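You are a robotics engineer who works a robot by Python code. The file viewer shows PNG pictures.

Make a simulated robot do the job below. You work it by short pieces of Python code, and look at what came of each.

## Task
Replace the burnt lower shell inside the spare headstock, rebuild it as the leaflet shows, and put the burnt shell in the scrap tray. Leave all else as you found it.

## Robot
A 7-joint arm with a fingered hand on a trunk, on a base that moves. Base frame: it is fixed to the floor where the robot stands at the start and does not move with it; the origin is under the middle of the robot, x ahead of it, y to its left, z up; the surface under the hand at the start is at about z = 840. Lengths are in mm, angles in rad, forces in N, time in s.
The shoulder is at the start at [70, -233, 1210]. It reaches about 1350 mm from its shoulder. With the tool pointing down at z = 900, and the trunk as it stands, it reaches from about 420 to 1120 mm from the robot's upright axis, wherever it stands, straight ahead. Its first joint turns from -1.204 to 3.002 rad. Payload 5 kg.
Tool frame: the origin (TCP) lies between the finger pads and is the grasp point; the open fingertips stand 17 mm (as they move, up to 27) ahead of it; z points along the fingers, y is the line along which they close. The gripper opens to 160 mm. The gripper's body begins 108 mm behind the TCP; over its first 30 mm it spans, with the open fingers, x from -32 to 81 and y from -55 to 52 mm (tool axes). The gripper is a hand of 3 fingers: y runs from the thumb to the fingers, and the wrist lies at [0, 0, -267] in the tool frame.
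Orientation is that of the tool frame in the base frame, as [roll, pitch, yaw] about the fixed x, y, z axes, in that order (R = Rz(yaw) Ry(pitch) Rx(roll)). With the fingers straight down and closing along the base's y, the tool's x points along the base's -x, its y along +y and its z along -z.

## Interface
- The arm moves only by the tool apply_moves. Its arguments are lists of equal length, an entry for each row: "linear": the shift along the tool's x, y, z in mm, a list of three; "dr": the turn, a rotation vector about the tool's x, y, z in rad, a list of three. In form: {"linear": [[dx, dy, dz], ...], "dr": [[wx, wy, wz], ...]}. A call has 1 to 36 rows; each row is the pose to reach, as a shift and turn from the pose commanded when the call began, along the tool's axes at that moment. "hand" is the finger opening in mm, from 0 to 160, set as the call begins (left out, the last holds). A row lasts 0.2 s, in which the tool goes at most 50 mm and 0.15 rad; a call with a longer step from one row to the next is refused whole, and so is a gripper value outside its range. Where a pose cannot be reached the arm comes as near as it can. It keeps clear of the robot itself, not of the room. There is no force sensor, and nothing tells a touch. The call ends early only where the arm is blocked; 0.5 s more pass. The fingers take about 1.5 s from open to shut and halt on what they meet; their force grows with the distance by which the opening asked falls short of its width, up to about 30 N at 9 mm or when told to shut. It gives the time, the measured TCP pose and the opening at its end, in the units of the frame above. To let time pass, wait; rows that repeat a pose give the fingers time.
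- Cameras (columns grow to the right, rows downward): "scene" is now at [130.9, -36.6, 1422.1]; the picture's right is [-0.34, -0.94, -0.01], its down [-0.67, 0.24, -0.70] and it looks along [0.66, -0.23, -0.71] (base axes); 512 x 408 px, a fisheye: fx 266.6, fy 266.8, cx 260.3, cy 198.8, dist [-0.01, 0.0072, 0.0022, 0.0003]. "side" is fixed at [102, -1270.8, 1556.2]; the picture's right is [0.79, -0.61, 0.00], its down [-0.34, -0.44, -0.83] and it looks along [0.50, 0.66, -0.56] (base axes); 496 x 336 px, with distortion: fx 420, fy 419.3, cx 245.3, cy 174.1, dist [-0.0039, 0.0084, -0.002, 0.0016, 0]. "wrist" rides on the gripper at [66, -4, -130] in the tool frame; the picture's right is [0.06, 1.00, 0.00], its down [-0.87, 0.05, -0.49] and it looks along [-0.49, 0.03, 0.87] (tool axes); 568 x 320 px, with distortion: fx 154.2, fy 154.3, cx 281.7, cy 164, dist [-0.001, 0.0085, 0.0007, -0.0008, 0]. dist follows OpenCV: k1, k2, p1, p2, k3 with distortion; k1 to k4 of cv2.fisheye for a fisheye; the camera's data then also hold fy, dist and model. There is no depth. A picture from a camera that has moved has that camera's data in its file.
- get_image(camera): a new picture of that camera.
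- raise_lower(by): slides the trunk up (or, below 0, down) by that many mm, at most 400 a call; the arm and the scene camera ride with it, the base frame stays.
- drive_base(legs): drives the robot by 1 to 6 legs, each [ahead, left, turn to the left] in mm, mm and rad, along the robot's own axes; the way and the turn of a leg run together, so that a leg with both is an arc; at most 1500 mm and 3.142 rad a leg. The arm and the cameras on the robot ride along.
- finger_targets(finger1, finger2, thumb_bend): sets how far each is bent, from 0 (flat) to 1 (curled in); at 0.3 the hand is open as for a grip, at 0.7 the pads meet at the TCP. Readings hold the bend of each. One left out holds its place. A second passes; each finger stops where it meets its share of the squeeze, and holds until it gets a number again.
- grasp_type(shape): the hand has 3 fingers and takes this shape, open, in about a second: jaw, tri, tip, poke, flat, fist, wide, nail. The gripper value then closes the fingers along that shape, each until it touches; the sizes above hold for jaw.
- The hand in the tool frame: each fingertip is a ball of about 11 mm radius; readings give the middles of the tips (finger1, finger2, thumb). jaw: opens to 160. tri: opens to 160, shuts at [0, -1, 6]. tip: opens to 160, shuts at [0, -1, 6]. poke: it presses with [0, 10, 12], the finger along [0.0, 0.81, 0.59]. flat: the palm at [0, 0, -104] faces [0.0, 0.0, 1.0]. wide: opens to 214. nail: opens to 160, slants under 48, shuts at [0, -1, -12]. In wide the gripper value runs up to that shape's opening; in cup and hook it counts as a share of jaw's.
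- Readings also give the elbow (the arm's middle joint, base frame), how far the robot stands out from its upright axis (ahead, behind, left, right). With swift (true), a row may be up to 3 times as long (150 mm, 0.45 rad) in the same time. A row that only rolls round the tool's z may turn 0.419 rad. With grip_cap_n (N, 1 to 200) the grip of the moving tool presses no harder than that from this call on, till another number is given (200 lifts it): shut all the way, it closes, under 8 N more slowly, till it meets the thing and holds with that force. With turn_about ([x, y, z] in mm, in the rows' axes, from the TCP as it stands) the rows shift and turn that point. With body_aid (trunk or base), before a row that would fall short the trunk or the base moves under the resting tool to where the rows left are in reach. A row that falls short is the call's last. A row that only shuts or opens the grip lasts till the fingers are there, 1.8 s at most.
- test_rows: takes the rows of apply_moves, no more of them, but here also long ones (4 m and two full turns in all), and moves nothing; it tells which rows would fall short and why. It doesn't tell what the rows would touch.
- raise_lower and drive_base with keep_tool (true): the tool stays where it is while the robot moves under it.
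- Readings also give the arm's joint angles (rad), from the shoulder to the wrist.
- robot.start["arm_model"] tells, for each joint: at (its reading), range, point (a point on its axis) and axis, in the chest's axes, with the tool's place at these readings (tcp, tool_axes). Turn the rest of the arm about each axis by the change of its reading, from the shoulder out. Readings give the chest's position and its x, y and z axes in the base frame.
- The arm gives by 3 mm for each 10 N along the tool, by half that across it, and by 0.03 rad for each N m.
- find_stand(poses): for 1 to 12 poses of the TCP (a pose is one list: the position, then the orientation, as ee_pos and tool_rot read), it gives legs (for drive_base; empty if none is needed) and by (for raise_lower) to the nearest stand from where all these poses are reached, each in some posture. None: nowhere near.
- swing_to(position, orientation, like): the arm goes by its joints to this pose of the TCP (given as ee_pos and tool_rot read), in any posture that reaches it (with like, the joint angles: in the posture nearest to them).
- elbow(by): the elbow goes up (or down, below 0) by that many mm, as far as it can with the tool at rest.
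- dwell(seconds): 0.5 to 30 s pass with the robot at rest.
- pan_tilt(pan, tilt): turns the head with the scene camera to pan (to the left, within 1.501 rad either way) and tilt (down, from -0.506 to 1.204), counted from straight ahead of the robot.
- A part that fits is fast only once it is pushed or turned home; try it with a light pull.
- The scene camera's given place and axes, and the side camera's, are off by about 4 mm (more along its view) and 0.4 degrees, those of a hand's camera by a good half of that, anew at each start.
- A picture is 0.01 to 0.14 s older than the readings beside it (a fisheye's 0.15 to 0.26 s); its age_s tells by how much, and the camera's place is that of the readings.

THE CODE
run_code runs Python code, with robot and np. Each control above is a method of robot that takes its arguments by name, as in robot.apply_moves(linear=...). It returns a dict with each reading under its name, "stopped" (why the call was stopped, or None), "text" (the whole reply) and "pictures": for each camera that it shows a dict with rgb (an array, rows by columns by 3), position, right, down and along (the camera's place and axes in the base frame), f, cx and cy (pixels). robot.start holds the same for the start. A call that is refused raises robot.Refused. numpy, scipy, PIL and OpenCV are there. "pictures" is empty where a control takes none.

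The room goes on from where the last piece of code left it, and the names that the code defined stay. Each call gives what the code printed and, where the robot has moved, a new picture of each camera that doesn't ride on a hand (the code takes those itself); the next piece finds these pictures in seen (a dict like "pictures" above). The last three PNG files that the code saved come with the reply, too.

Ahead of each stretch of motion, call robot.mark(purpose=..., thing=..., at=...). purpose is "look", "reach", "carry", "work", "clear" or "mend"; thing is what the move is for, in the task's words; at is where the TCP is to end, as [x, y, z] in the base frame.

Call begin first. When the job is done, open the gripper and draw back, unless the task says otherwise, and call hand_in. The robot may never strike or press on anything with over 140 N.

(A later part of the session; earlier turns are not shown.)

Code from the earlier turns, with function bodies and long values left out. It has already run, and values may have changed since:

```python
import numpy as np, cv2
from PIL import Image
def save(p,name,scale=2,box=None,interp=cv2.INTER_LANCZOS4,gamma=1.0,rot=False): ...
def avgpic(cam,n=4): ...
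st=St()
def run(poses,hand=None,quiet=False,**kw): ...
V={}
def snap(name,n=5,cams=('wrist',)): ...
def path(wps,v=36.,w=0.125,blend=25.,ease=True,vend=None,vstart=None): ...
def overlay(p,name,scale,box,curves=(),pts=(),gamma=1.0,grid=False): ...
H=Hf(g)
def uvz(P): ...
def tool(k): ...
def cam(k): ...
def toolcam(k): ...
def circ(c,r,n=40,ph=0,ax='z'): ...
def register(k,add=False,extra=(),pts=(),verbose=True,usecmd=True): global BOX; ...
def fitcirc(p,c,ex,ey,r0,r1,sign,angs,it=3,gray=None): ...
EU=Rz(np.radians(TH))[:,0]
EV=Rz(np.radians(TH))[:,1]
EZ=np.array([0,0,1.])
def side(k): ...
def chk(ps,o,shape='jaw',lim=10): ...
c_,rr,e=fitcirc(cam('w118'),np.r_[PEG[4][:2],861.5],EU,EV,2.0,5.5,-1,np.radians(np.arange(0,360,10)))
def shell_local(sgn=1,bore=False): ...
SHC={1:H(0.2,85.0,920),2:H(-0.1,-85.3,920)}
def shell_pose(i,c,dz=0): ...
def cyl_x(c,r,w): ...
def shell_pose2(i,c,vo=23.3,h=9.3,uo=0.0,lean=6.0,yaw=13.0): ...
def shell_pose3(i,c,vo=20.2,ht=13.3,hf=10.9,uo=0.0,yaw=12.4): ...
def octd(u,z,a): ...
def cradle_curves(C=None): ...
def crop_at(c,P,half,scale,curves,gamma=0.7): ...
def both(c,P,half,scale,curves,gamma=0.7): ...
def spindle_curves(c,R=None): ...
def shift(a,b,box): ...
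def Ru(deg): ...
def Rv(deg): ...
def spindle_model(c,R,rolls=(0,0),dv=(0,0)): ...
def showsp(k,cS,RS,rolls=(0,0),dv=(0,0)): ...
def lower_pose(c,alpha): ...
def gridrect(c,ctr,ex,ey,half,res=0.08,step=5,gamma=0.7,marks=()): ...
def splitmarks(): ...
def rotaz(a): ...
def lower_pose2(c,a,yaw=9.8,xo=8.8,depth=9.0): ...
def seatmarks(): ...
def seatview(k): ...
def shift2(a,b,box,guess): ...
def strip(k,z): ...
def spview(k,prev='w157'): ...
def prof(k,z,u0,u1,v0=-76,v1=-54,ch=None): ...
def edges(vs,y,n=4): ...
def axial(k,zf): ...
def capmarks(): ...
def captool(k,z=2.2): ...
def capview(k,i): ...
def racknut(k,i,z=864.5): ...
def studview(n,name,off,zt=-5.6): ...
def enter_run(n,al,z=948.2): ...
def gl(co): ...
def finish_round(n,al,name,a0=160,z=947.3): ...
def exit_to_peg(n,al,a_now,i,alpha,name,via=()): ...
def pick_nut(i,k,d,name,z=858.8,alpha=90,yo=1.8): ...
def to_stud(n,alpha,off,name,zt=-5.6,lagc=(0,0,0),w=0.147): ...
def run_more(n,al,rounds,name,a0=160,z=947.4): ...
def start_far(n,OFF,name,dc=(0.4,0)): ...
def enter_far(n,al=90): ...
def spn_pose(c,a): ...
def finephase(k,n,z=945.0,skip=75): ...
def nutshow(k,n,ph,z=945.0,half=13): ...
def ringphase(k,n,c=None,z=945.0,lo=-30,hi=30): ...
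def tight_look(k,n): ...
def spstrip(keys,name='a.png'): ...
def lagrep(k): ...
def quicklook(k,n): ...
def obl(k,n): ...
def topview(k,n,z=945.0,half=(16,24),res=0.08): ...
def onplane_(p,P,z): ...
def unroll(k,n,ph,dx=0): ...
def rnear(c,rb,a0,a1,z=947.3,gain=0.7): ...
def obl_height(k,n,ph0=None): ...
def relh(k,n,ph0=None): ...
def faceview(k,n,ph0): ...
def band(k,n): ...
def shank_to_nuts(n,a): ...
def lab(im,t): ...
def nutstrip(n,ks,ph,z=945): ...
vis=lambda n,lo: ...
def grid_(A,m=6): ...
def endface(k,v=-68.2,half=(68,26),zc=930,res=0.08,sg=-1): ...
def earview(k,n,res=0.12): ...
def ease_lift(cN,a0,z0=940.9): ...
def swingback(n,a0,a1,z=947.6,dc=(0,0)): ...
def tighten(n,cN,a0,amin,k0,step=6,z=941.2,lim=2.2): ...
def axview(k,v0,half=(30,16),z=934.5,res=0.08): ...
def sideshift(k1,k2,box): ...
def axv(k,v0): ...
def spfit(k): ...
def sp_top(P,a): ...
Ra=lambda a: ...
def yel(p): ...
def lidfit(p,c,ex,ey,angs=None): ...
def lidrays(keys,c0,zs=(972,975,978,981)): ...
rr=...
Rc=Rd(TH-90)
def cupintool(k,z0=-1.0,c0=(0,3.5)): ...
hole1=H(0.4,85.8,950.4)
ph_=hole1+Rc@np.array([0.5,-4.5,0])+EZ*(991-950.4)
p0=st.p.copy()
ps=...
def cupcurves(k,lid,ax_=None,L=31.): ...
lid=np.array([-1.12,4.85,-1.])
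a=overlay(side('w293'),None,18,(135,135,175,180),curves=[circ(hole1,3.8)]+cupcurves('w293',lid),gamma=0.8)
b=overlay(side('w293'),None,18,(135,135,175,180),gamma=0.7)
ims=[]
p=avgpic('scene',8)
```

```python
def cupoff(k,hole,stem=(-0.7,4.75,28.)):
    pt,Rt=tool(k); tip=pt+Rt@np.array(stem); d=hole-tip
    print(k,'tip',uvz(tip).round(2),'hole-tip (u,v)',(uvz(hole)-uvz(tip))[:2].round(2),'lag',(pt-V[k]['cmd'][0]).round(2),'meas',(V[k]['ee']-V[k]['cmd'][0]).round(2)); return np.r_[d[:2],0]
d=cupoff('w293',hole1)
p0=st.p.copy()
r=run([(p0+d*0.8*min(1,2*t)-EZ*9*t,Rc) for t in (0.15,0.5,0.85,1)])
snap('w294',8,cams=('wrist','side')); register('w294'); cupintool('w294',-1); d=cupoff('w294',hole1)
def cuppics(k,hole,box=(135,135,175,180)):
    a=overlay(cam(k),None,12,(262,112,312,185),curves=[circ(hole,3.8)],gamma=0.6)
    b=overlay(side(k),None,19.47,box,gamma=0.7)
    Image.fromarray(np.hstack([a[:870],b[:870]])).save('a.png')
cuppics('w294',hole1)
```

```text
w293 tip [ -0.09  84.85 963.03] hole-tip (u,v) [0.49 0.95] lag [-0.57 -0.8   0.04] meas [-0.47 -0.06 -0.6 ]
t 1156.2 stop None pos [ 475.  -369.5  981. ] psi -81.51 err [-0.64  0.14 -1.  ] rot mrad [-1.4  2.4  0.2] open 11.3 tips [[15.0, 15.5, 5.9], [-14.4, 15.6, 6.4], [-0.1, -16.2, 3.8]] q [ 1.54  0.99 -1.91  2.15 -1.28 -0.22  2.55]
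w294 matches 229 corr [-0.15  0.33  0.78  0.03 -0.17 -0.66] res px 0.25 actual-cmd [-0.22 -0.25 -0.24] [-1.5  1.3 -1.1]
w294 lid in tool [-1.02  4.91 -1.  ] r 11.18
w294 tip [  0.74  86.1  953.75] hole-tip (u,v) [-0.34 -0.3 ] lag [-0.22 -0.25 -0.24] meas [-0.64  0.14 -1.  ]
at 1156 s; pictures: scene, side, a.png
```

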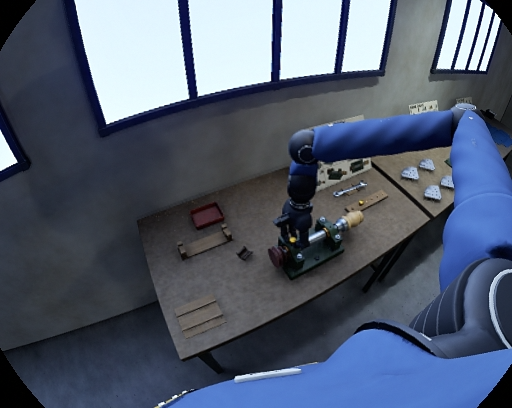

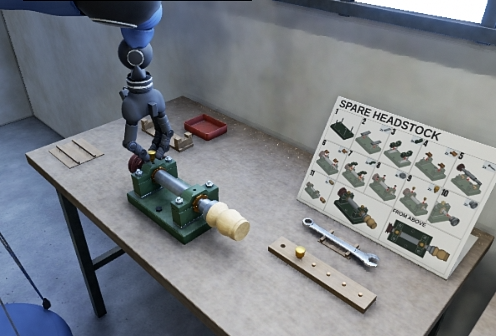

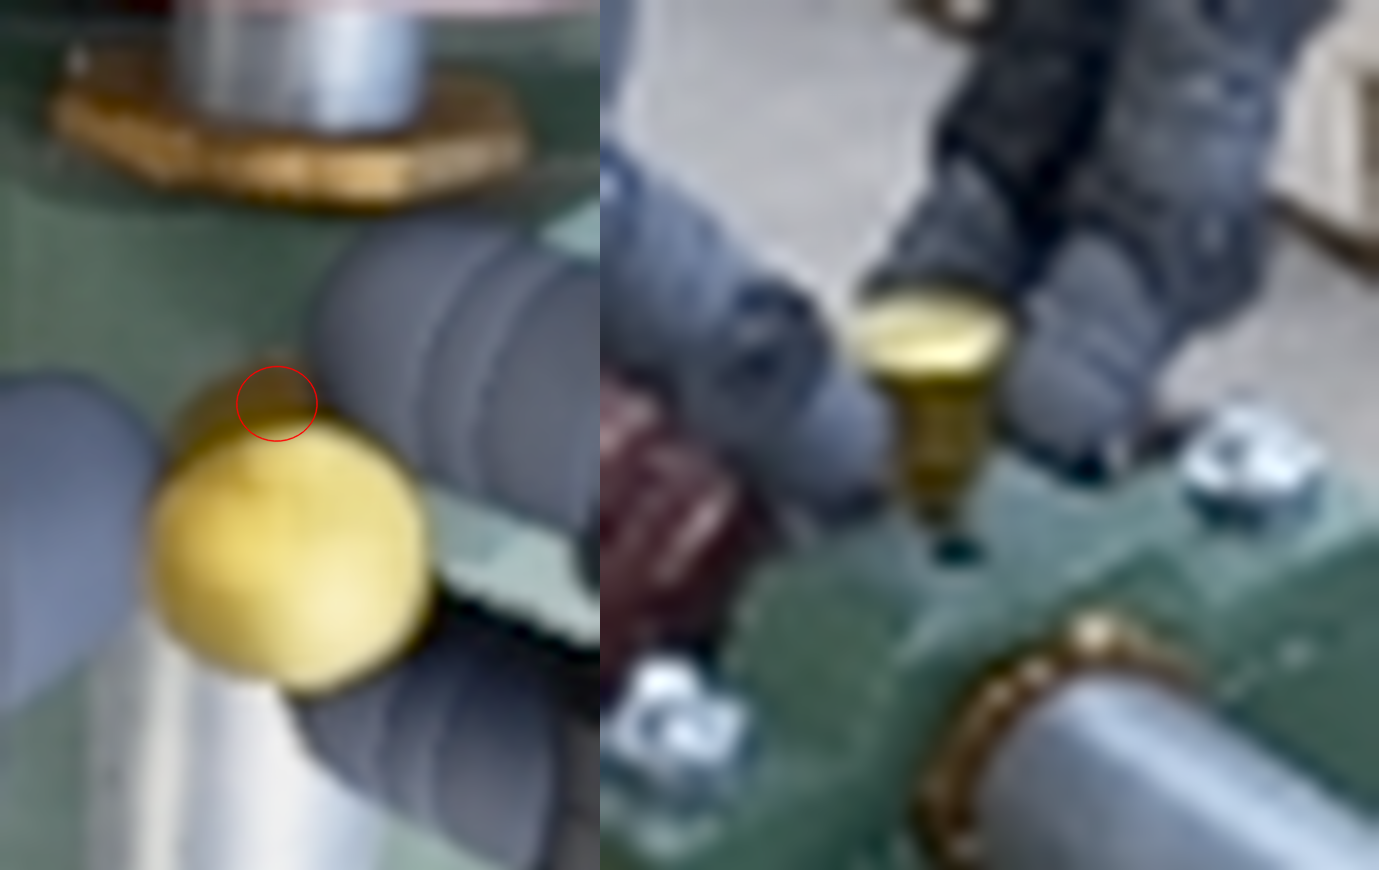

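```python
robot.mark(purpose="work",thing="press the oil cup home",at=list(map(float,st.p-EZ*11)))
p0=st.p-EU*0.15-EV*0.7
r=run([(p0-EZ*dz,Rc) for dz in (0.8,2.4,4.0,5.5,7.0,8.2)])
snap('w295',8,cams=('wrist','side')); register('w295'); cupintool('w295',-1); d=cupoff('w295',hole1,(-0.3,4.75,26.)); cuppics('w295',hole1)
```

```text
t 1157.7 stop None pos [ 475.7 -371.   975.4] psi -81.45 err [ 0.1  -0.65  1.6 ] rot mrad [-2.7 -2.   1.2] open 10.9 tips [[15.0, 15.5, 5.9], [-14.4, 15.6, 6.4], [-0.1, -16.2, 3.8]] q [ 1.53  0.99 -1.91  2.14 -1.27 -0.23  2.55]
w295 matches 225 corr [-0.69  0.34  0.12  0.18  0.59 -1.46] res px 0.22 actual-cmd [-0.16 -0.38  1.28] [-2.  -1.4 -0.8]
w295 lid in tool [-1.36  4.83 -1.  ] r 11.27
w295 tip [  0.7   85.65 949.09] hole-tip (u,v) [-0.3   0.15] lag [-0.16 -0.38  1.28] meas [ 0.1  -0.65  1.6 ]
at 1160 s; pictures: scene, side, a.png
```

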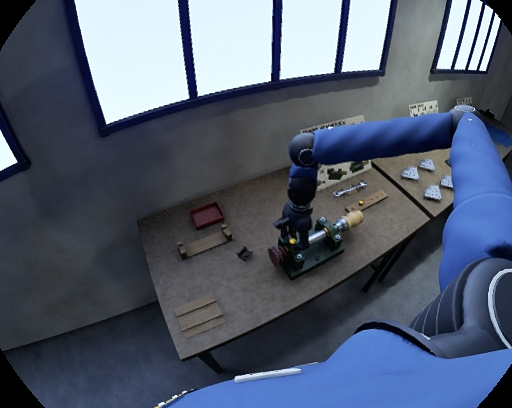

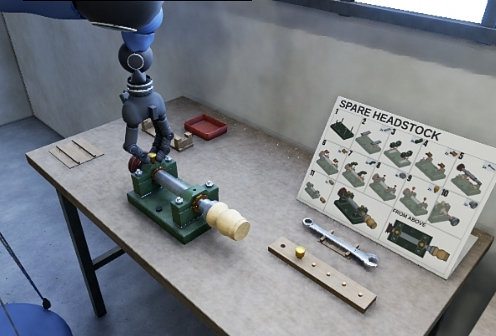

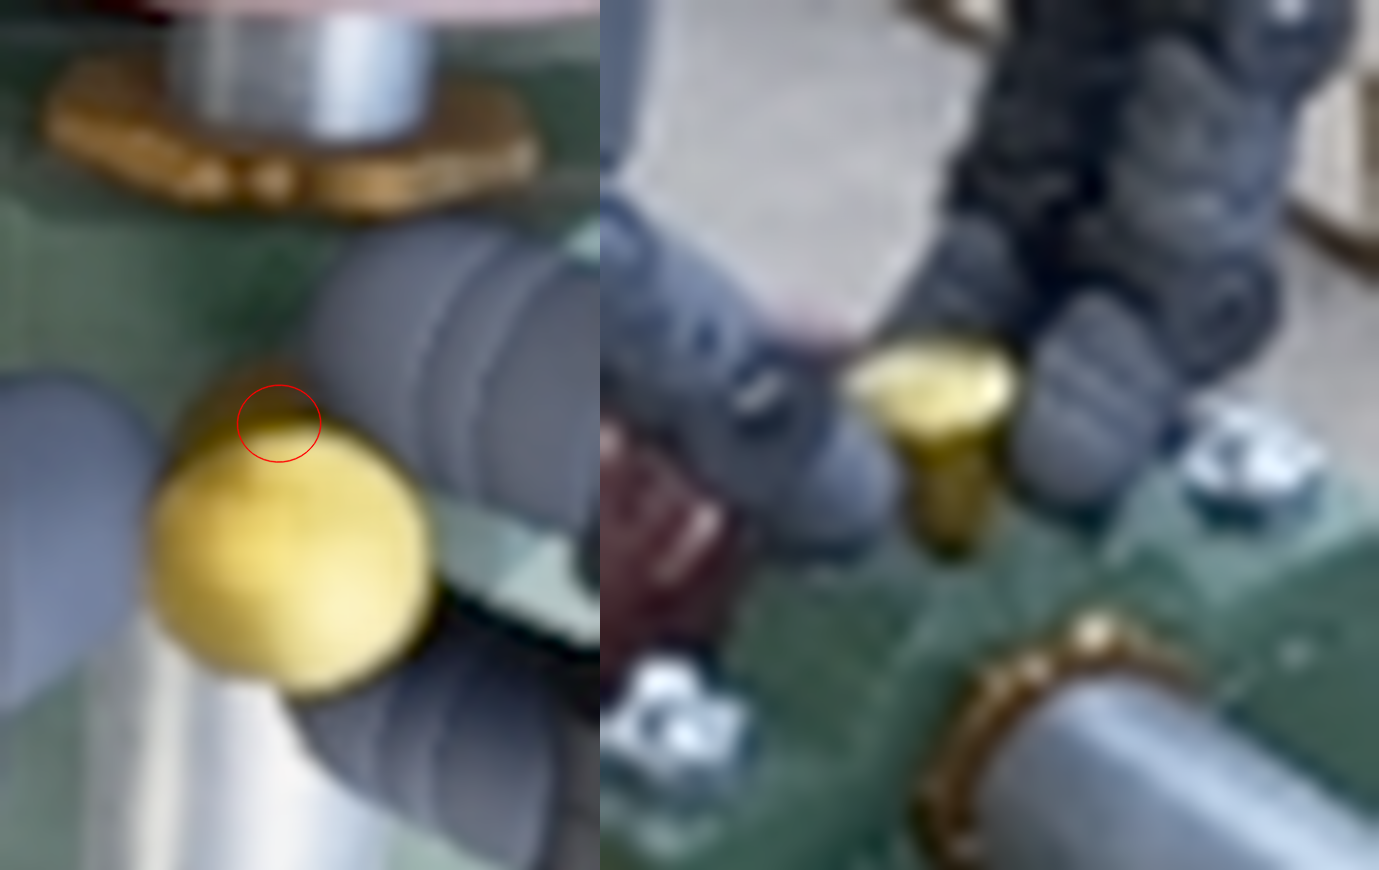

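```python
p0=st.p.copy()
ps=[(p0+0.9*(np.cos(a)*EU+np.sin(a)*EV)-EZ*0.12*i,Rc) for i,a in enumerate(np.radians([-90,-30,30,90,150,210,270]))]+[(p0-EZ*0.9-EV*0.2,Rc)]
r=run(ps)
snap('w296',8,cams=('wrist','side')); register('w296'); cupintool('w296',-1); d=cupoff('w296',hole1,(-0.3,4.75,26.)); cuppics('w296',hole1)
```

```text
t 1166.1 stop None pos [ 474.9 -369.8  973. ] psi -81.45 err [-0.73  0.75  0.1 ] rot mrad [-2.1  0.3  1.2] open 10.7 tips [[15.0, 15.5, 5.9], [-14.4, 15.6, 6.4], [-0.1, -16.2, 3.8]] q [ 1.52  0.99 -1.91  2.14 -1.26 -0.23  2.54]
w296 matches 218 corr [-0.66 -0.29 -0.33 -0.3   0.19 -1.06] res px 0.23 actual-cmd [-0.59 -0.15 -0.74] [-1.5  0.4 -0.9]
w296 lid in tool [-1.46  4.8  -1.  ] r 11.24
w296 tip [  0.26  85.75 946.16] hole-tip (u,v) [0.14 0.05] lag [-0.59 -0.15 -0.74] meas [-0.73  0.75  0.1 ]
at 1169 s; pictures: scene, side, a.png
```

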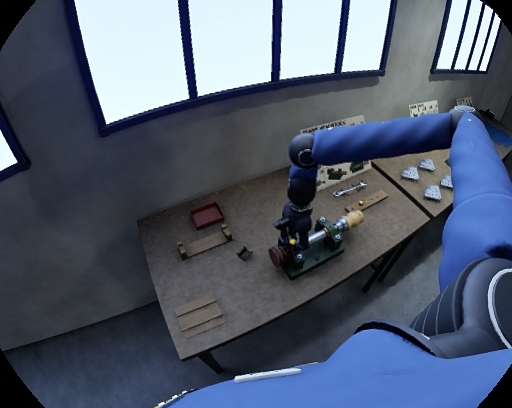

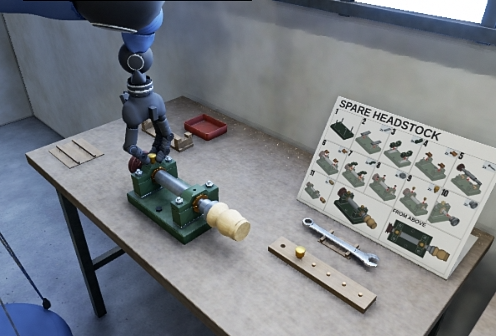

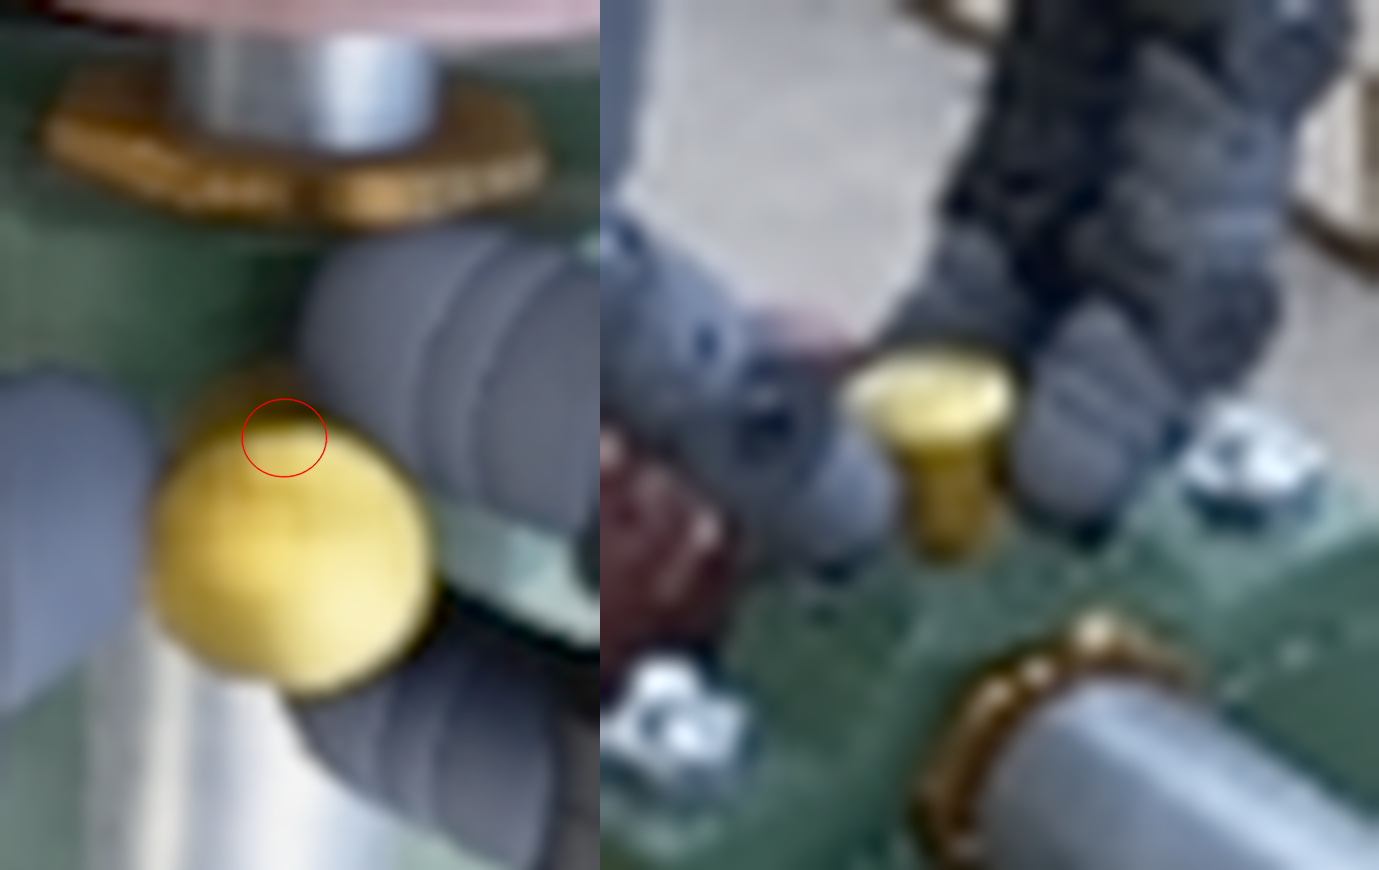

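```python
p0=st.p.copy()
r=run([(p0-EZ*dz,Rc) for dz in (0.8,2.0,3.3,4.4,5.0,5.0)],grip_cap_n=20)
snap('w297',8,cams=('wrist','side')); register('w297'); cupintool('w297',-1); d=cupoff('w297',hole1,(-0.3,4.75,26.)); cuppics('w297',hole1)
lidrays(('w297',),hole1,(971,972.5,974,975.5))
```

```text
t 1174.1 stop None pos [ 476.9 -370.4  968. ] psi -81.45 err [1.27 0.15 0.1 ] rot mrad [-2.1  0.3  1.2] open 11.8 tips [[15.0, 15.5, 5.9], [-14.4, 15.6, 6.4], [-0.3, -15.2, 3.6]] q [ 1.52  0.99 -1.91  2.14 -1.26 -0.23  2.54]
w297 matches 220 corr [-0.95 -0.2   0.01 -0.33  0.31 -0.33] res px 0.24 actual-cmd [-0.45 -0.39  0.86] [-0.6  0.9 -0.3]
w297 lid in tool [-1.59  5.32 -1.  ] r 11.40
w297 tip [  0.36  85.52 942.75] hole-tip (u,v) [0.04 0.28] lag [-0.45 -0.39  0.86] meas [1.27 0.15 0.1 ]
971 [('w297', [0.94, 84.9], 11.23)]
972.5 [('w297', [0.86, 85.69], 11.1)]
974 [('w297', [0.77, 86.48], 10.97)]
975.5 [('w297', [0.68, 87.27], 10.84)]
at 1177 s; pictures: scene, side, a.png
```

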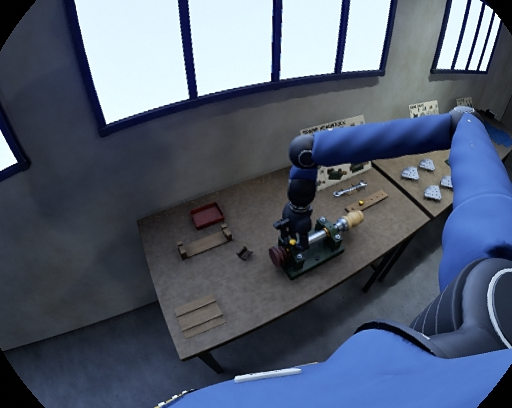

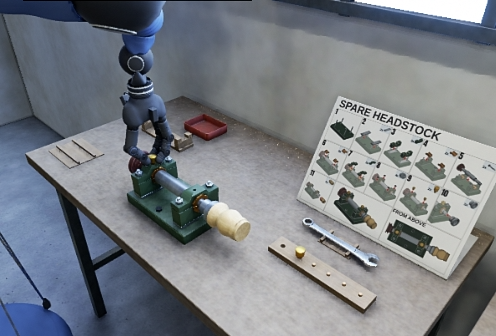

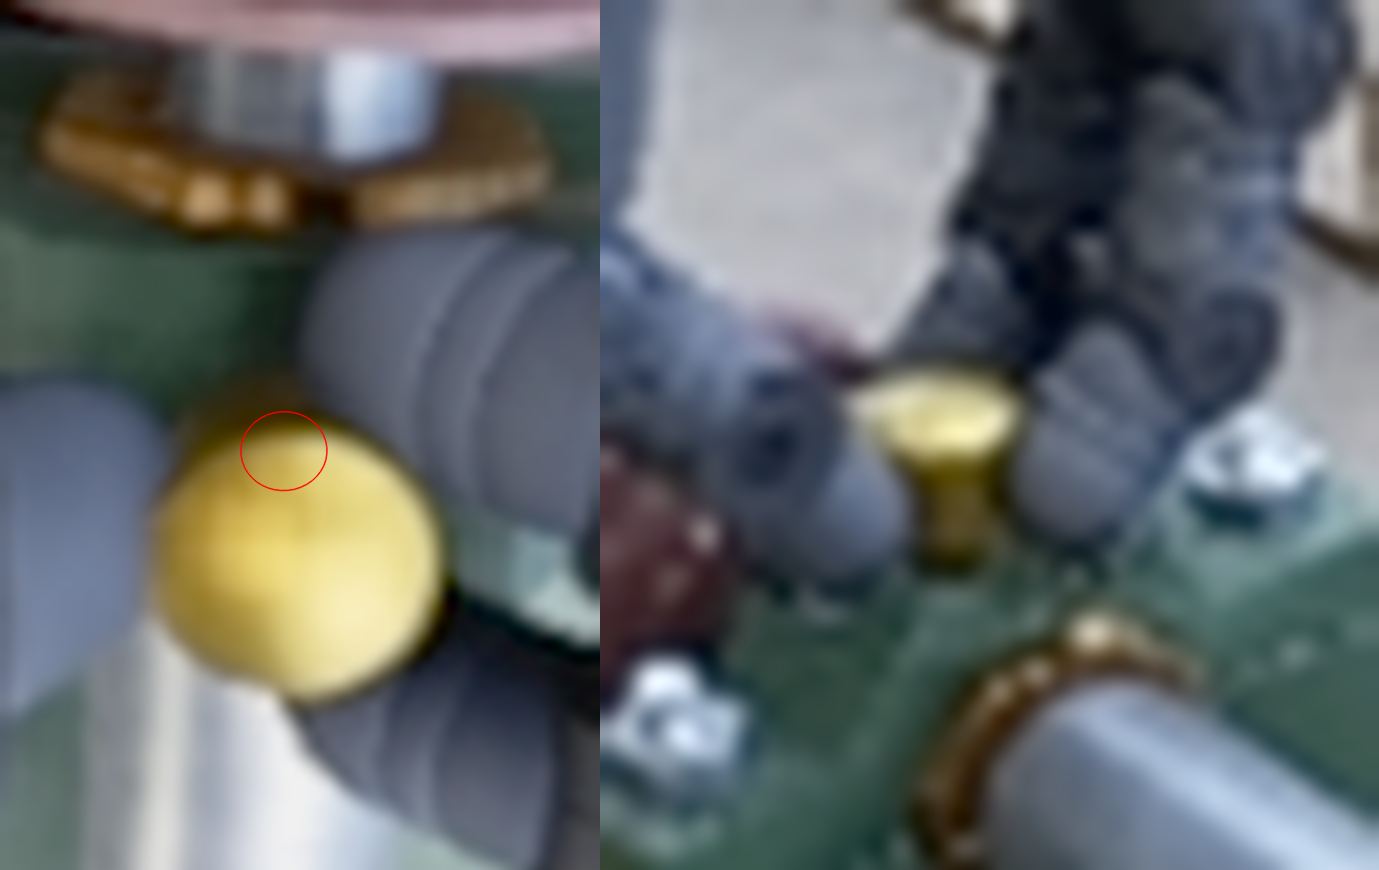

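```python
p0=st.p.copy()
r=run([(p0-EZ*dz,Rc) for dz in (0.7,1.4,1.9,1.9)])
snap('w298',8,cams=('wrist','side')); register('w298'); cupintool('w298',-1); d=cupoff('w298',hole1,(-0.3,4.75,26.))
lidrays(('w298',),hole1,(971,972.5,974))
def lidside(k,box):
    x0,y0,x1,y1=box; r_=V[k+'_side']['rgb'][y0:y1,x0:x1].astype(float); w=np.clip(0.5*(r_[...,0]+r_[...,1])-120,0,None)*(r_[...,0]-r_[...,2]>25)
    yy,xx=np.mgrid[y0:y1,x0:x1]; return round((w*xx).sum()/w.sum(),2),round((w*yy).sum()/w.sum(),2)
for k in ('w3','w5','w6','w7','w8','w9','w293','w294','w295','w296','w297','w298'): print(k,lidside(k,(146,143,160,162)))
Image.fromarray(np.hstack([cv2.resize(V[k+'_side']['rgb'][145:175,140:168],None,fx=18,fy=18,interpolation=cv2.INTER_LANCZOS4) for k in ('w7','w297','w298')])).save('a.png')
```

```text
t 1181.5 stop None pos [ 474.7 -369.6  968.1] psi -81.45 err [-0.93  0.95  2.1 ] rot mrad [-3.1  0.1  1.2] open 12.0 tips [[15.0, 15.5, 5.9], [-14.4, 15.6, 6.4], [-0.3, -15.2, 3.6]] q [ 1.52  0.99 -1.91  2.14 -1.26 -0.24  2.54]
w298 matches 222 corr [-0.55 -0.33  0.47 -0.15  0.53 -0.72] res px 0.26 actual-cmd [-0.64 -0.19  1.95] [-1.9  0.4 -0.3]
w298 lid in tool [-2.16  5.36 -1.  ] r 11.50
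w298 tip [  0.2   85.72 941.95] hole-tip (u,v) [0.2  0.08] lag [-0.64 -0.19  1.95] meas [-0.93  0.95  2.1 ]
971 [('w298', [0.7, 84.94], 11.32)]
972.5 [('w298', [0.61, 85.74], 11.19)]
974 [('w298', [0.52, 86.54], 11.05)]
w3 (np.float64(152.58), np.float64(156.06))
w5 (np.float64(152.56), np.float64(156.06))
w6 (np.float64(152.55), np.float64(156.06))
w7 (np.float64(152.56), np.float64(156.06))
w8 (np.float64(152.56), np.float64(156.06))
w9 (np.float64(152.31), np.float64(156.15))
w293 (np.float64(150.86), np.float64(149.19))
w294 (np.float64(151.33), np.float64(152.1))
w295 (np.float64(152.19), np.float64(154.59))
w296 (np.float64(152.11), np.float64(155.08))
w297 (np.float64(152.09), np.float64(156.03))
w298 (np.float64(152.18), np.float64(156.04))
at 1184 s; pictures: scene, side, a.png
```

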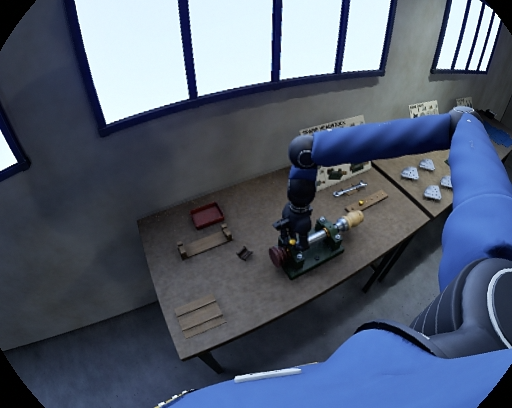

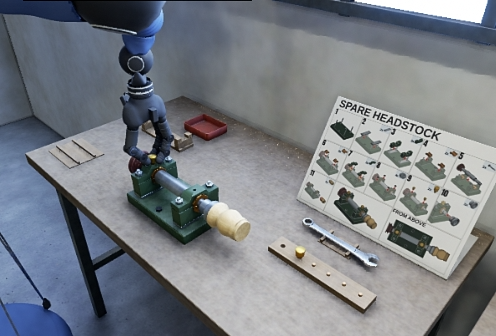

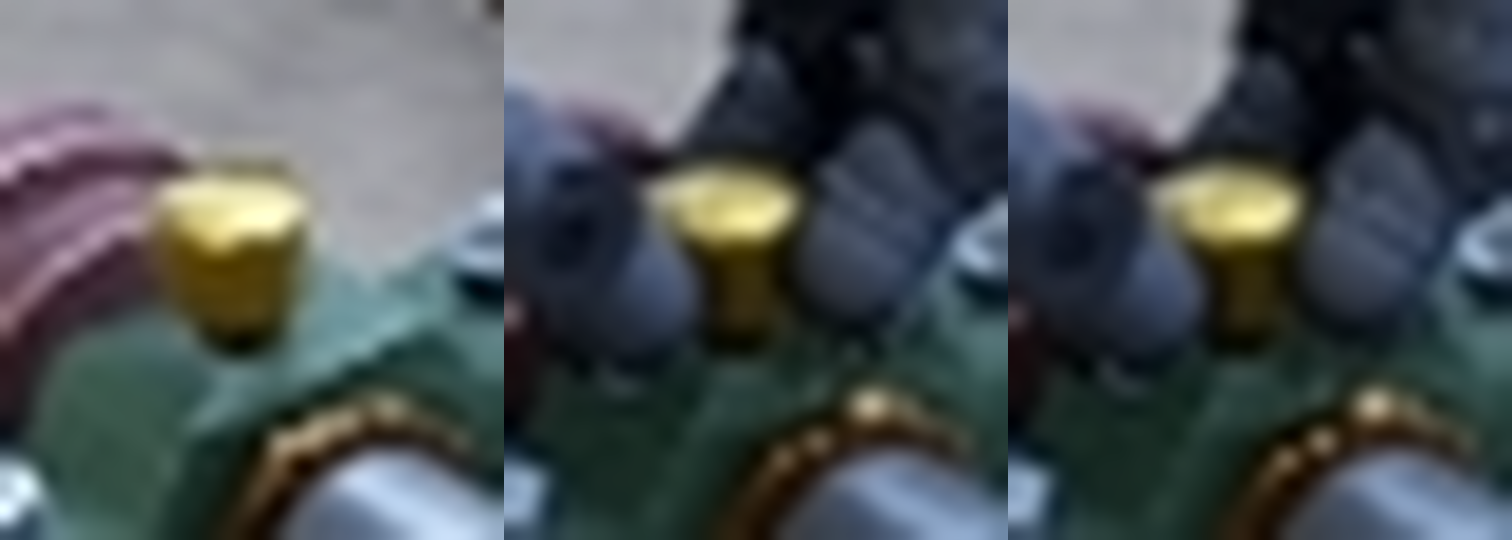

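```python
print(st.p, uvz(st.p), st.r['text'])
print(SHC)
```

```text
[ 475.63 -370.55  966.  ] [ -3.86  86.16 966.  ] t: 1181.5
ee_pos: [474.7, -369.6, 968.1]
tool_rot: [-3.141, 0.003, 1.72]
opening: 12.0
shape: jaw
bend: [0.68, 0.68, 0.67]
fingertips: [[15.0, 15.5, 5.9], [-14.4, 15.6, 6.4], [-0.3, -15.2, 3.6]]
joint angles: [1.517, 0.988, -1.911, 2.136, -1.262, -0.236, 2.541]
elbow: [309.7, -730.6, 1465.2]
joints allow a turn about the tool's z of: [0.349, -5.585]
trunk travel left (down, up): [-889.0, 51.0]
robot x, y, heading: [-101.2, -51.5, -0.007]
stands out: [669.0, 280.0, 280.0, 779.0]
chest position: [-95.8, -56.5, 1498.6]
chest axes: [[1.0, 0.0001, -0.0036], [-0.0001, 1.0, 0.0049], [0.0036, -0.0049, 1.0]]
head pan, tilt: [-0.342, 0.785]
{1: array([ 480.41, -371.01,  920.  ]), 2: array([ 505.23, -539.49,  920.  ])}
at 1184 s; pictures: none, as the robot has not moved
```

```python
tgt=st.p+np.array([0,0,3.8])
robot.mark(purpose='work',thing='oil cup in the rear cap (light pull)',at=tgt.tolist())
p0=st.p.copy()
r=run([(p0+[0,0,1.5],st.R),(p0+[0,0,2.8],st.R),(tgt,st.R)])
snap('w299',5,('wrist','side'))
for k in ['w298','w299']:
    pt,Rt=tool(k); print(k,uvz(pt).round(2),'cmd',uvz(V[k]['cmd'][0]).round(2),'meas',uvz(V[k]['ee']).round(2),lidside(k,(146,143,160,162)))
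    cupintool(k,-1)
```

```text
t 1184.9 stop None pos [ 474.7 -369.6  968.2] psi -81.51 err [-0.93  0.95 -1.6 ] rot mrad [-2.2  1.3  0.2] open 12.0 tips [[15.0, 15.5, 5.9], [-14.4, 15.6, 6.4], [-0.3, -15.2, 3.6]] q [ 1.52  0.99 -1.91  2.14 -1.26 -0.23  2.54]
w298 [ -4.53  86.06 967.95] cmd [ -3.86  86.16 966.  ] meas [ -4.64  87.23 968.1 ] (np.float64(152.18), np.float64(156.04))
w298 lid in tool [-2.16  5.36 -1.  ] r 11.50
w299 [ -4.17  86.51 968.18] cmd [ -3.86  86.16 969.8 ] meas [ -4.64  87.23 968.2 ] (np.float64(152.17), np.float64(156.01))
w299 lid in tool [-2.04  5.3  -1.  ] r 11.48
at 1187 s; pictures: scene, side
```

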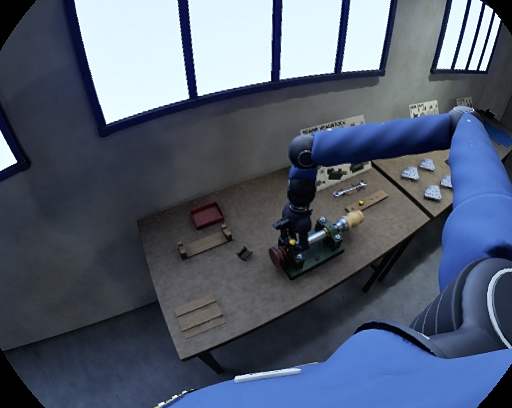

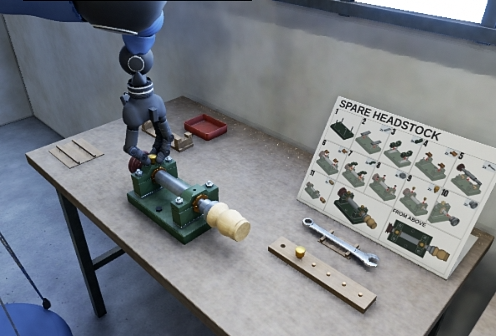

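```python
robot.mark(purpose='clear',thing='oil cup in the rear cap',at=H(-3.9,86.2,1000).tolist())
r=run([(st.p+[0,0,-1.0],st.R)],hand=42)
lid2=H(80.3,-355.2,877.)
g2=H(80.3-3.4,-355.2,876.4)
hov=g2+[0,0,42]
ps=path([(H(-3.9,86.2,1008),st.R),(H(66,-290,1003),st.R),(g2+[0,0,85],st.R),(hov,st.R)],v=45,blend=30,vstart=[0.2,0.4,0.7])
chk(ps,42)
for p,R in ps: print(uvz(p).round(1))
n0=4
robot.mark(purpose='reach',thing='second oil cup in the rack',at=g2.tolist())
r=run(ps)
snap('w300',5,('wrist','side'))
k='w300'
lidrays([k],lid2,zs=(875,877,879))
Image.fromarray(overlay(cam(k),None,5,(200,80,370,230),curves=[circ(lid2,11.5)],gamma=0.7)).save('a.png')
print(lidside(k,(146,143,160,162)))
```

```text
t 1187.4 stop None pos [ 474.2 -369.3  968.6] psi -81.51 err [-1.43  1.25 -0.2 ] rot mrad [-2.2  1.3  0.2] open 15.4 tips [[14.7, 16.9, 6.3], [-14.8, 17.5, 6.6], [0.1, -18.7, 4.7]] q [ 1.52  0.99 -1.91  2.14 -1.26 -0.23  2.54]
closest ((9.4, 'cap1', [15.0, 31.0, 17.0]), 0)
[ -3.9  86.2 977.3]
[ -3.8  86.  994.1]
[   0.2   64.1 1007.7]
[   7.9   22.6 1007.2]
[  15.6  -19.  1006.6]
[  23.4  -60.5 1006. ]
[  31.1 -102.1 1005.5]
[  38.8 -143.6 1004.9]
[  46.5 -185.1 1004.4]
[  54.2 -226.7 1003.8]
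[  61.9 -268.2 1003. ]
[  69.  -307.9  991.2]
[  74.9 -343.1  968.7]
[  76.9 -355.2  942.9]
[  76.9 -355.2  926. ]
[  76.9 -355.2  918.4]
t 1191.5 stop None pos [ 620.5 -794.9  918.1] psi -81.51 err [-0.09  0.27 -0.3 ] rot mrad [-2.2  1.3  0.2] open 42.6 tips [[15.0, 32.1, 5.0], [-14.4, 32.3, 5.8], [-0.1, -33.5, 4.9]] q [ 1.5   1.15 -1.97  1.28 -1.12  0.09  1.58]
875 [('w300', [79.19, -357.81], 10.65)]
877 [('w300', [79.14, -357.01], 10.52)]
879 [('w300', [79.08, -356.21], 10.4)]
(np.float64(152.23), np.float64(155.92))
at 1192 s; pictures: scene, side, a.png
```

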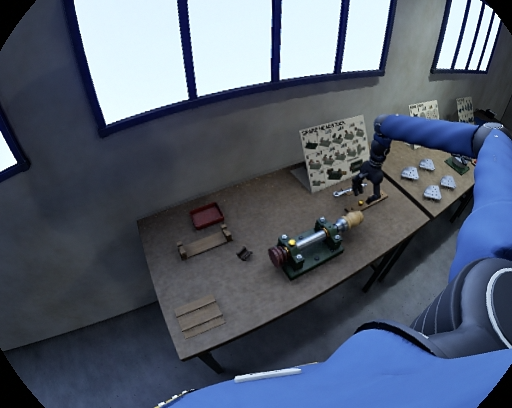

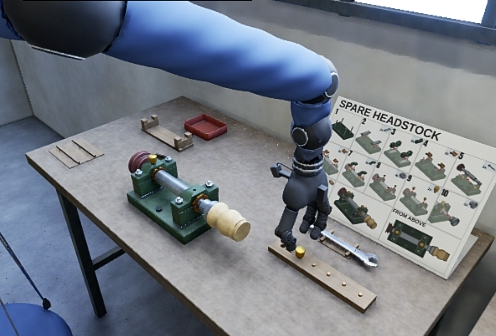

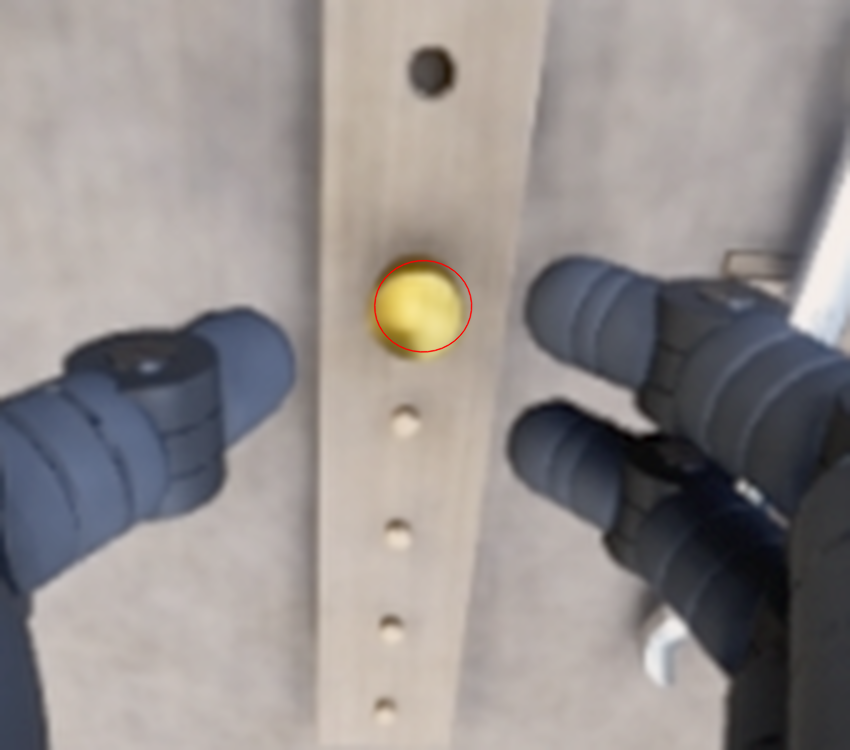

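```python
lid2=H(78.9,-355.7,877.)
g2=H(78.9-3.4,-355.7,876.4)
ps=path([(g2+[0,0,20],st.R),(g2,st.R)],v=16,blend=8,vstart=[0.5],vend=[0.6,0.3])
r=run(ps)
snap('w301',5,('wrist','side'))
k='w301'
cupintool(k,-1)
pt,Rt=tool(k); print(uvz(pt).round(2))
Image.fromarray(overlay(cam(k),None,5,(200,80,370,230),curves=[circ(lid2,11.5)],gamma=0.7)).save('a.png')
```

```text
t 1192.8 stop None pos [ 618.1 -795.   875.6] psi -81.51 err [-1.18  0.87 -0.8 ] rot mrad [-2.2  1.3  0.2] open 42.6 tips [[15.0, 32.1, 5.0], [-14.4, 32.3, 5.8], [-0.1, -33.5, 4.9]] q [ 1.43  1.13 -1.96  1.24 -1.06  0.1   1.57]
w301 lid in tool [-1.37  4.77 -1.  ] r 10.94
[  75.19 -354.84  876.17]
at 1193 s; pictures: scene, side, a.png
```

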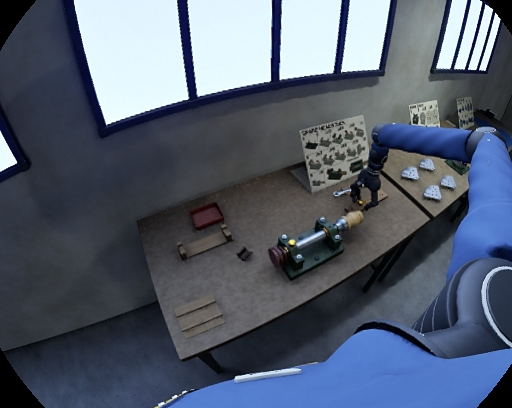

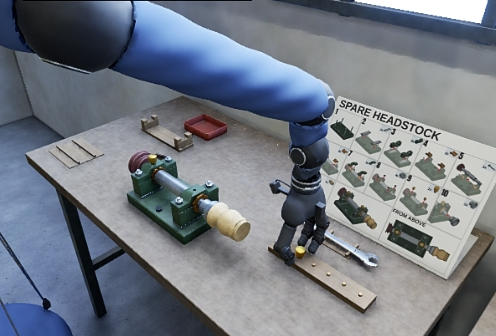

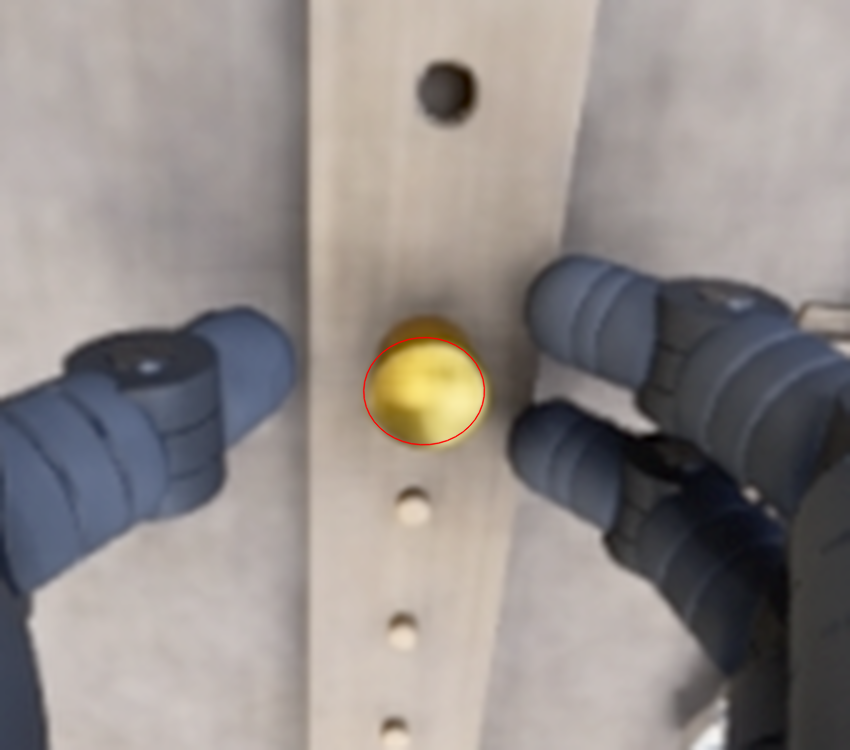

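```python
r=run([(st.p,st.R)],hand=0,grip_cap_n=16)
snap('w302',5,('wrist','side'))
cupintool('w302',-1)
print(uvz(tool('w302')[0]).round(2))
Image.fromarray(overlay(cam('w302'),None,5,(200,80,370,230),curves=[circ(lid2,11.5)],gamma=0.7)).save('a.png')
for k in ['w292','w293','w294','w295','w296','w297']:
    if k in V: print(k,uvz(tool(k)[0]).round(1),V[k]['tips'].tolist())
```

```text
t 1194.5 stop None pos [ 618.2 -795.   876. ] psi -81.51 err [-1.08  0.87 -0.4 ] rot mrad [-2.2  1.3  0.2] open 13.9 tips [[15.4, 17.0, 6.2], [-14.6, 17.5, 5.3], [0.1, -18.4, 5.6]] q [ 1.43  1.13 -1.96  1.24 -1.06  0.1   1.58]
w302 lid in tool [-1.01  3.89 -1.  ] r 11.16
[  75.28 -354.83  876.47]
w292 [  75.7 -304.6  875.7] [[14.7, 15.6, 6.0], [-15.5, 16.4, 6.2], [-0.1, -16.2, 3.8]]
w293 [ -4.8  85.6 991. ] [[15.0, 15.5, 5.9], [-14.4, 15.6, 6.4], [-0.1, -16.2, 3.8]]
w294 [ -4.   86.8 981.8] [[15.0, 15.5, 5.9], [-14.4, 15.6, 6.4], [-0.1, -16.2, 3.8]]
w295 [ -4.1  86.  975.1] [[15.0, 15.5, 5.9], [-14.4, 15.6, 6.4], [-0.1, -16.2, 3.8]]
w296 [ -4.5  86.1 972.2] [[15.0, 15.5, 5.9], [-14.4, 15.6, 6.4], [-0.1, -16.2, 3.8]]
w297 [ -4.4  85.8 968.8] [[15.0, 15.5, 5.9], [-14.4, 15.6, 6.4], [-0.3, -15.2, 3.6]]
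at 1195 s; pictures: scene, side, a.png
```

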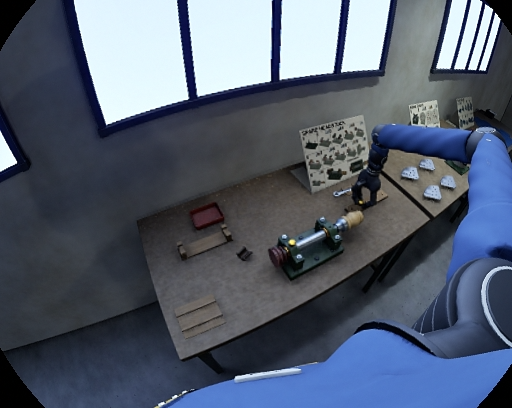

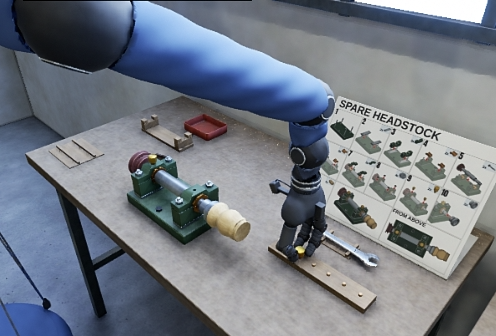

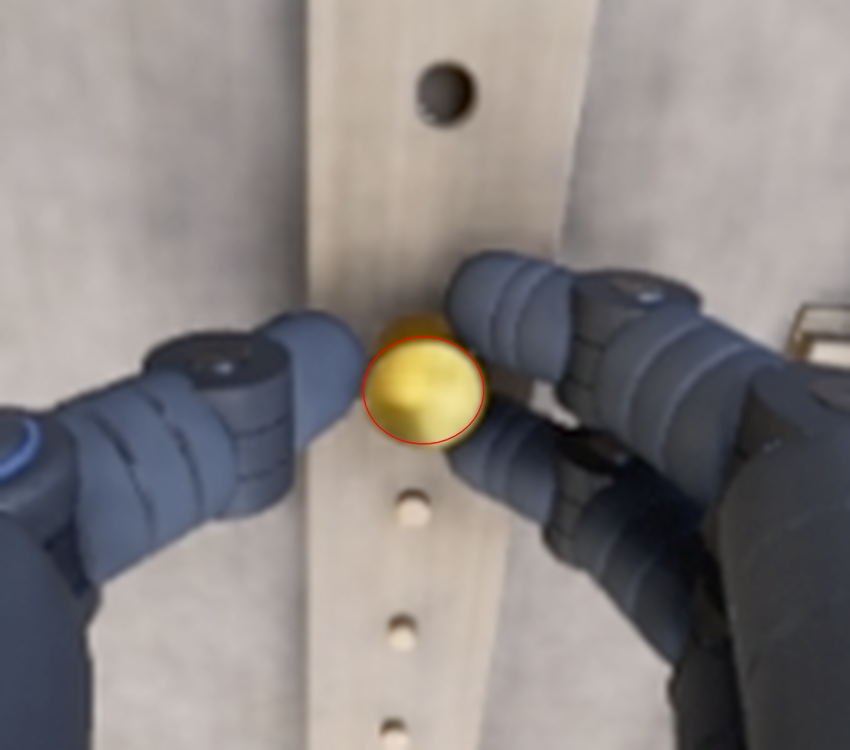

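```python
r_=robot.get_image(camera='wrist'); print(r_['text'])
```

```text
taken
at 1195 s; pictures: none, as the robot has not moved
```

```python
snap('w302b',5)
Image.fromarray(np.hstack([overlay(cam(k),None,8,(250,115,325,200),gamma=0.6) for k in ['w292','w302','w302b']])).save('a.png')
for i,(p,R,r) in enumerate(st.log[-16:]): print(r['t'],uvz(p).round(1),r['opening'],r['fingertips'])
```

```text
1141.6 [ 188.  -385.9  854.1] 33.4 [[14.9, 28.3, -10.9], [-14.7, 28.1, -12.3], [-0.2, -29.8, -13.0]]
1143.8 [  84. -312.  950.] 33.4 [[14.9, 28.3, -10.9], [-14.7, 28.1, -12.3], [-0.2, -29.8, -13.0]]
1147.0 [  76.6 -305.2  890. ] 44.7 [[15.0, 28.6, 4.9], [-14.6, 28.1, 5.4], [0.1, -35.0, 4.5]]
1148.1 [  76.5 -305.2  876.4] 42.6 [[14.4, 30.5, 6.1], [-15.0, 30.8, 6.4], [0.3, -33.1, 5.2]]
1150.3 [  76.5 -305.2  876.4] 11.4 [[14.7, 15.6, 6.0], [-15.5, 16.4, 6.2], [-0.1, -16.2, 3.8]]
1155.0 [ -4.1  86.3 991. ] 11.3 [[15.0, 15.5, 5.9], [-14.4, 15.6, 6.4], [-0.1, -16.2, 3.8]]
1156.2 [ -3.7  87.1 982. ] 11.3 [[15.0, 15.5, 5.9], [-14.4, 15.6, 6.4], [-0.1, -16.2, 3.8]]
1157.7 [ -3.9  86.4 973.8] 10.9 [[15.0, 15.5, 5.9], [-14.4, 15.6, 6.4], [-0.1, -16.2, 3.8]]
1166.1 [ -3.9  86.2 972.9] 10.7 [[15.0, 15.5, 5.9], [-14.4, 15.6, 6.4], [-0.1, -16.2, 3.8]]
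1174.1 [ -3.9  86.2 967.9] 11.8 [[15.0, 15.5, 5.9], [-14.4, 15.6, 6.4], [-0.3, -15.2, 3.6]]
1181.5 [ -3.9  86.2 966. ] 12.0 [[15.0, 15.5, 5.9], [-14.4, 15.6, 6.4], [-0.3, -15.2, 3.6]]
1184.9 [ -3.9  86.2 969.8] 12.0 [[15.0, 15.5, 5.9], [-14.4, 15.6, 6.4], [-0.3, -15.2, 3.6]]
1187.4 [ -3.9  86.2 968.8] 15.4 [[14.7, 16.9, 6.3], [-14.8, 17.5, 6.6], [0.1, -18.7, 4.7]]
1191.5 [  76.9 -355.2  918.4] 42.6 [[15.0, 32.1, 5.0], [-14.4, 32.3, 5.8], [-0.1, -33.5, 4.9]]
1192.8 [  75.5 -355.7  876.4] 42.6 [[15.0, 32.1, 5.0], [-14.4, 32.3, 5.8], [-0.1, -33.5, 4.9]]
1194.5 [  75.5 -355.7  876.4] 13.9 [[15.4, 17.0, 6.2], [-14.6, 17.5, 5.3], [0.1, -18.4, 5.6]]
at 1195 s; pictures: a.png
```

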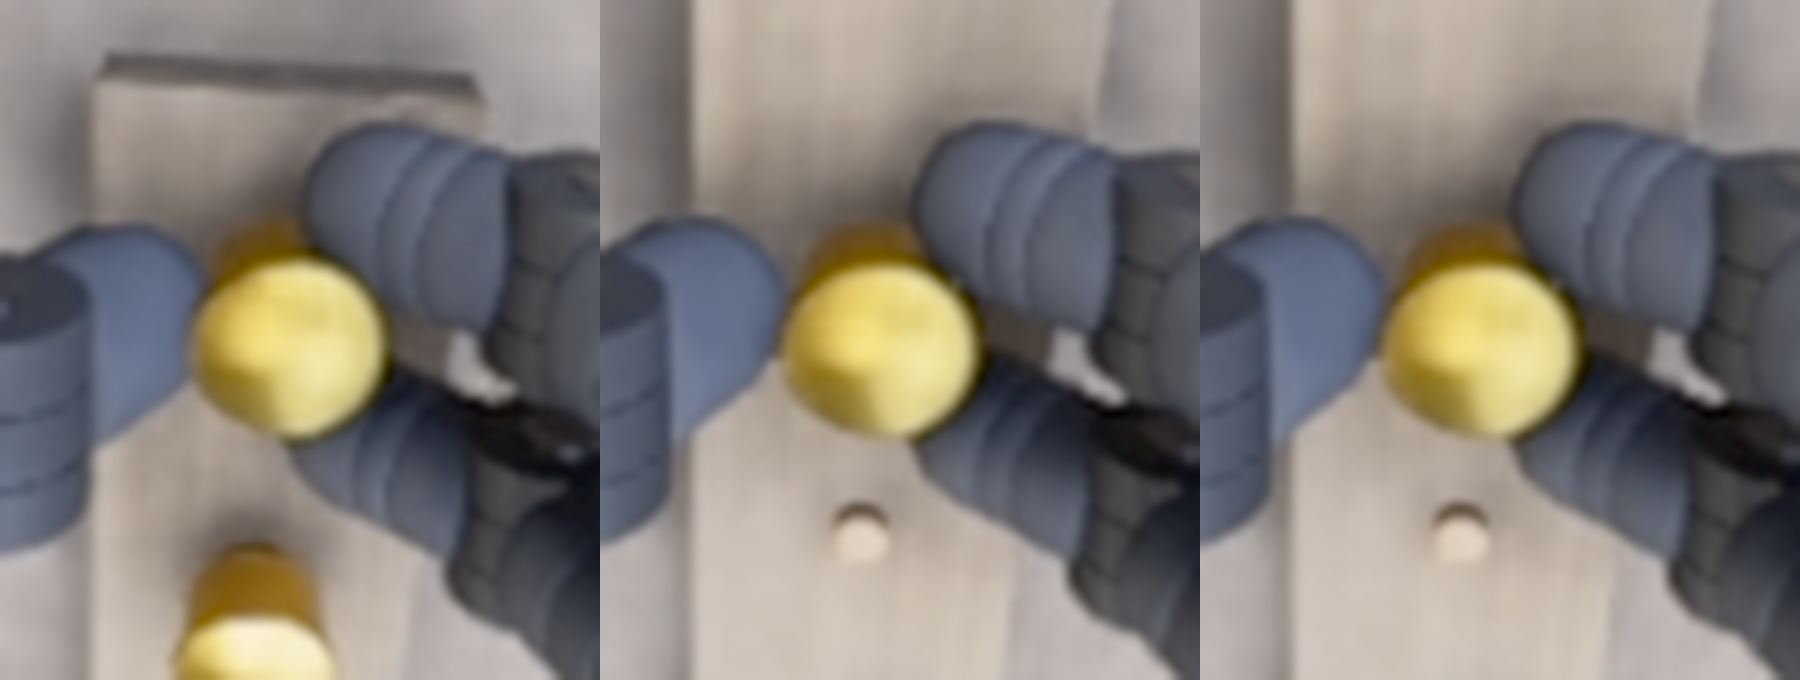

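```python
p0=st.p.copy()
robot.mark(purpose='carry',thing='second oil cup to the front cap',at=H(0.8,-89.5,968).tolist())
r=run([(p0,st.R),(p0,st.R),(p0+[0,0,1.0],st.R),(p0+[0,0,3],st.R),(p0+[0,0,7],st.R),(p0+[0,0,13],st.R)])
snap('w303',5,('wrist','side'))
cupintool('w303',-1)
print(uvz(tool('w303')[0]).round(2))
Image.fromarray(np.hstack([overlay(cam(k),None,8,(250,115,325,200),gamma=0.6) for k in ['w292','w302','w303']])).save('a.png')
```

```text
t 1196.3 stop None pos [ 620.2 -794.8  890.6] psi -81.51 err [0.92 1.07 1.2 ] rot mrad [-1.9 -0.9  0.2] open 12.0 tips [[14.3, 16.1, 4.9], [-14.7, 16.6, 6.5], [0.1, -15.5, 4.7]] q [ 1.45  1.13 -1.96  1.25 -1.08  0.09  1.57]
w303 lid in tool [-1.87  5.36 -1.  ] r 11.09
[  76.01 -355.64  889.53]
at 1196 s; pictures: scene, side, a.png
```

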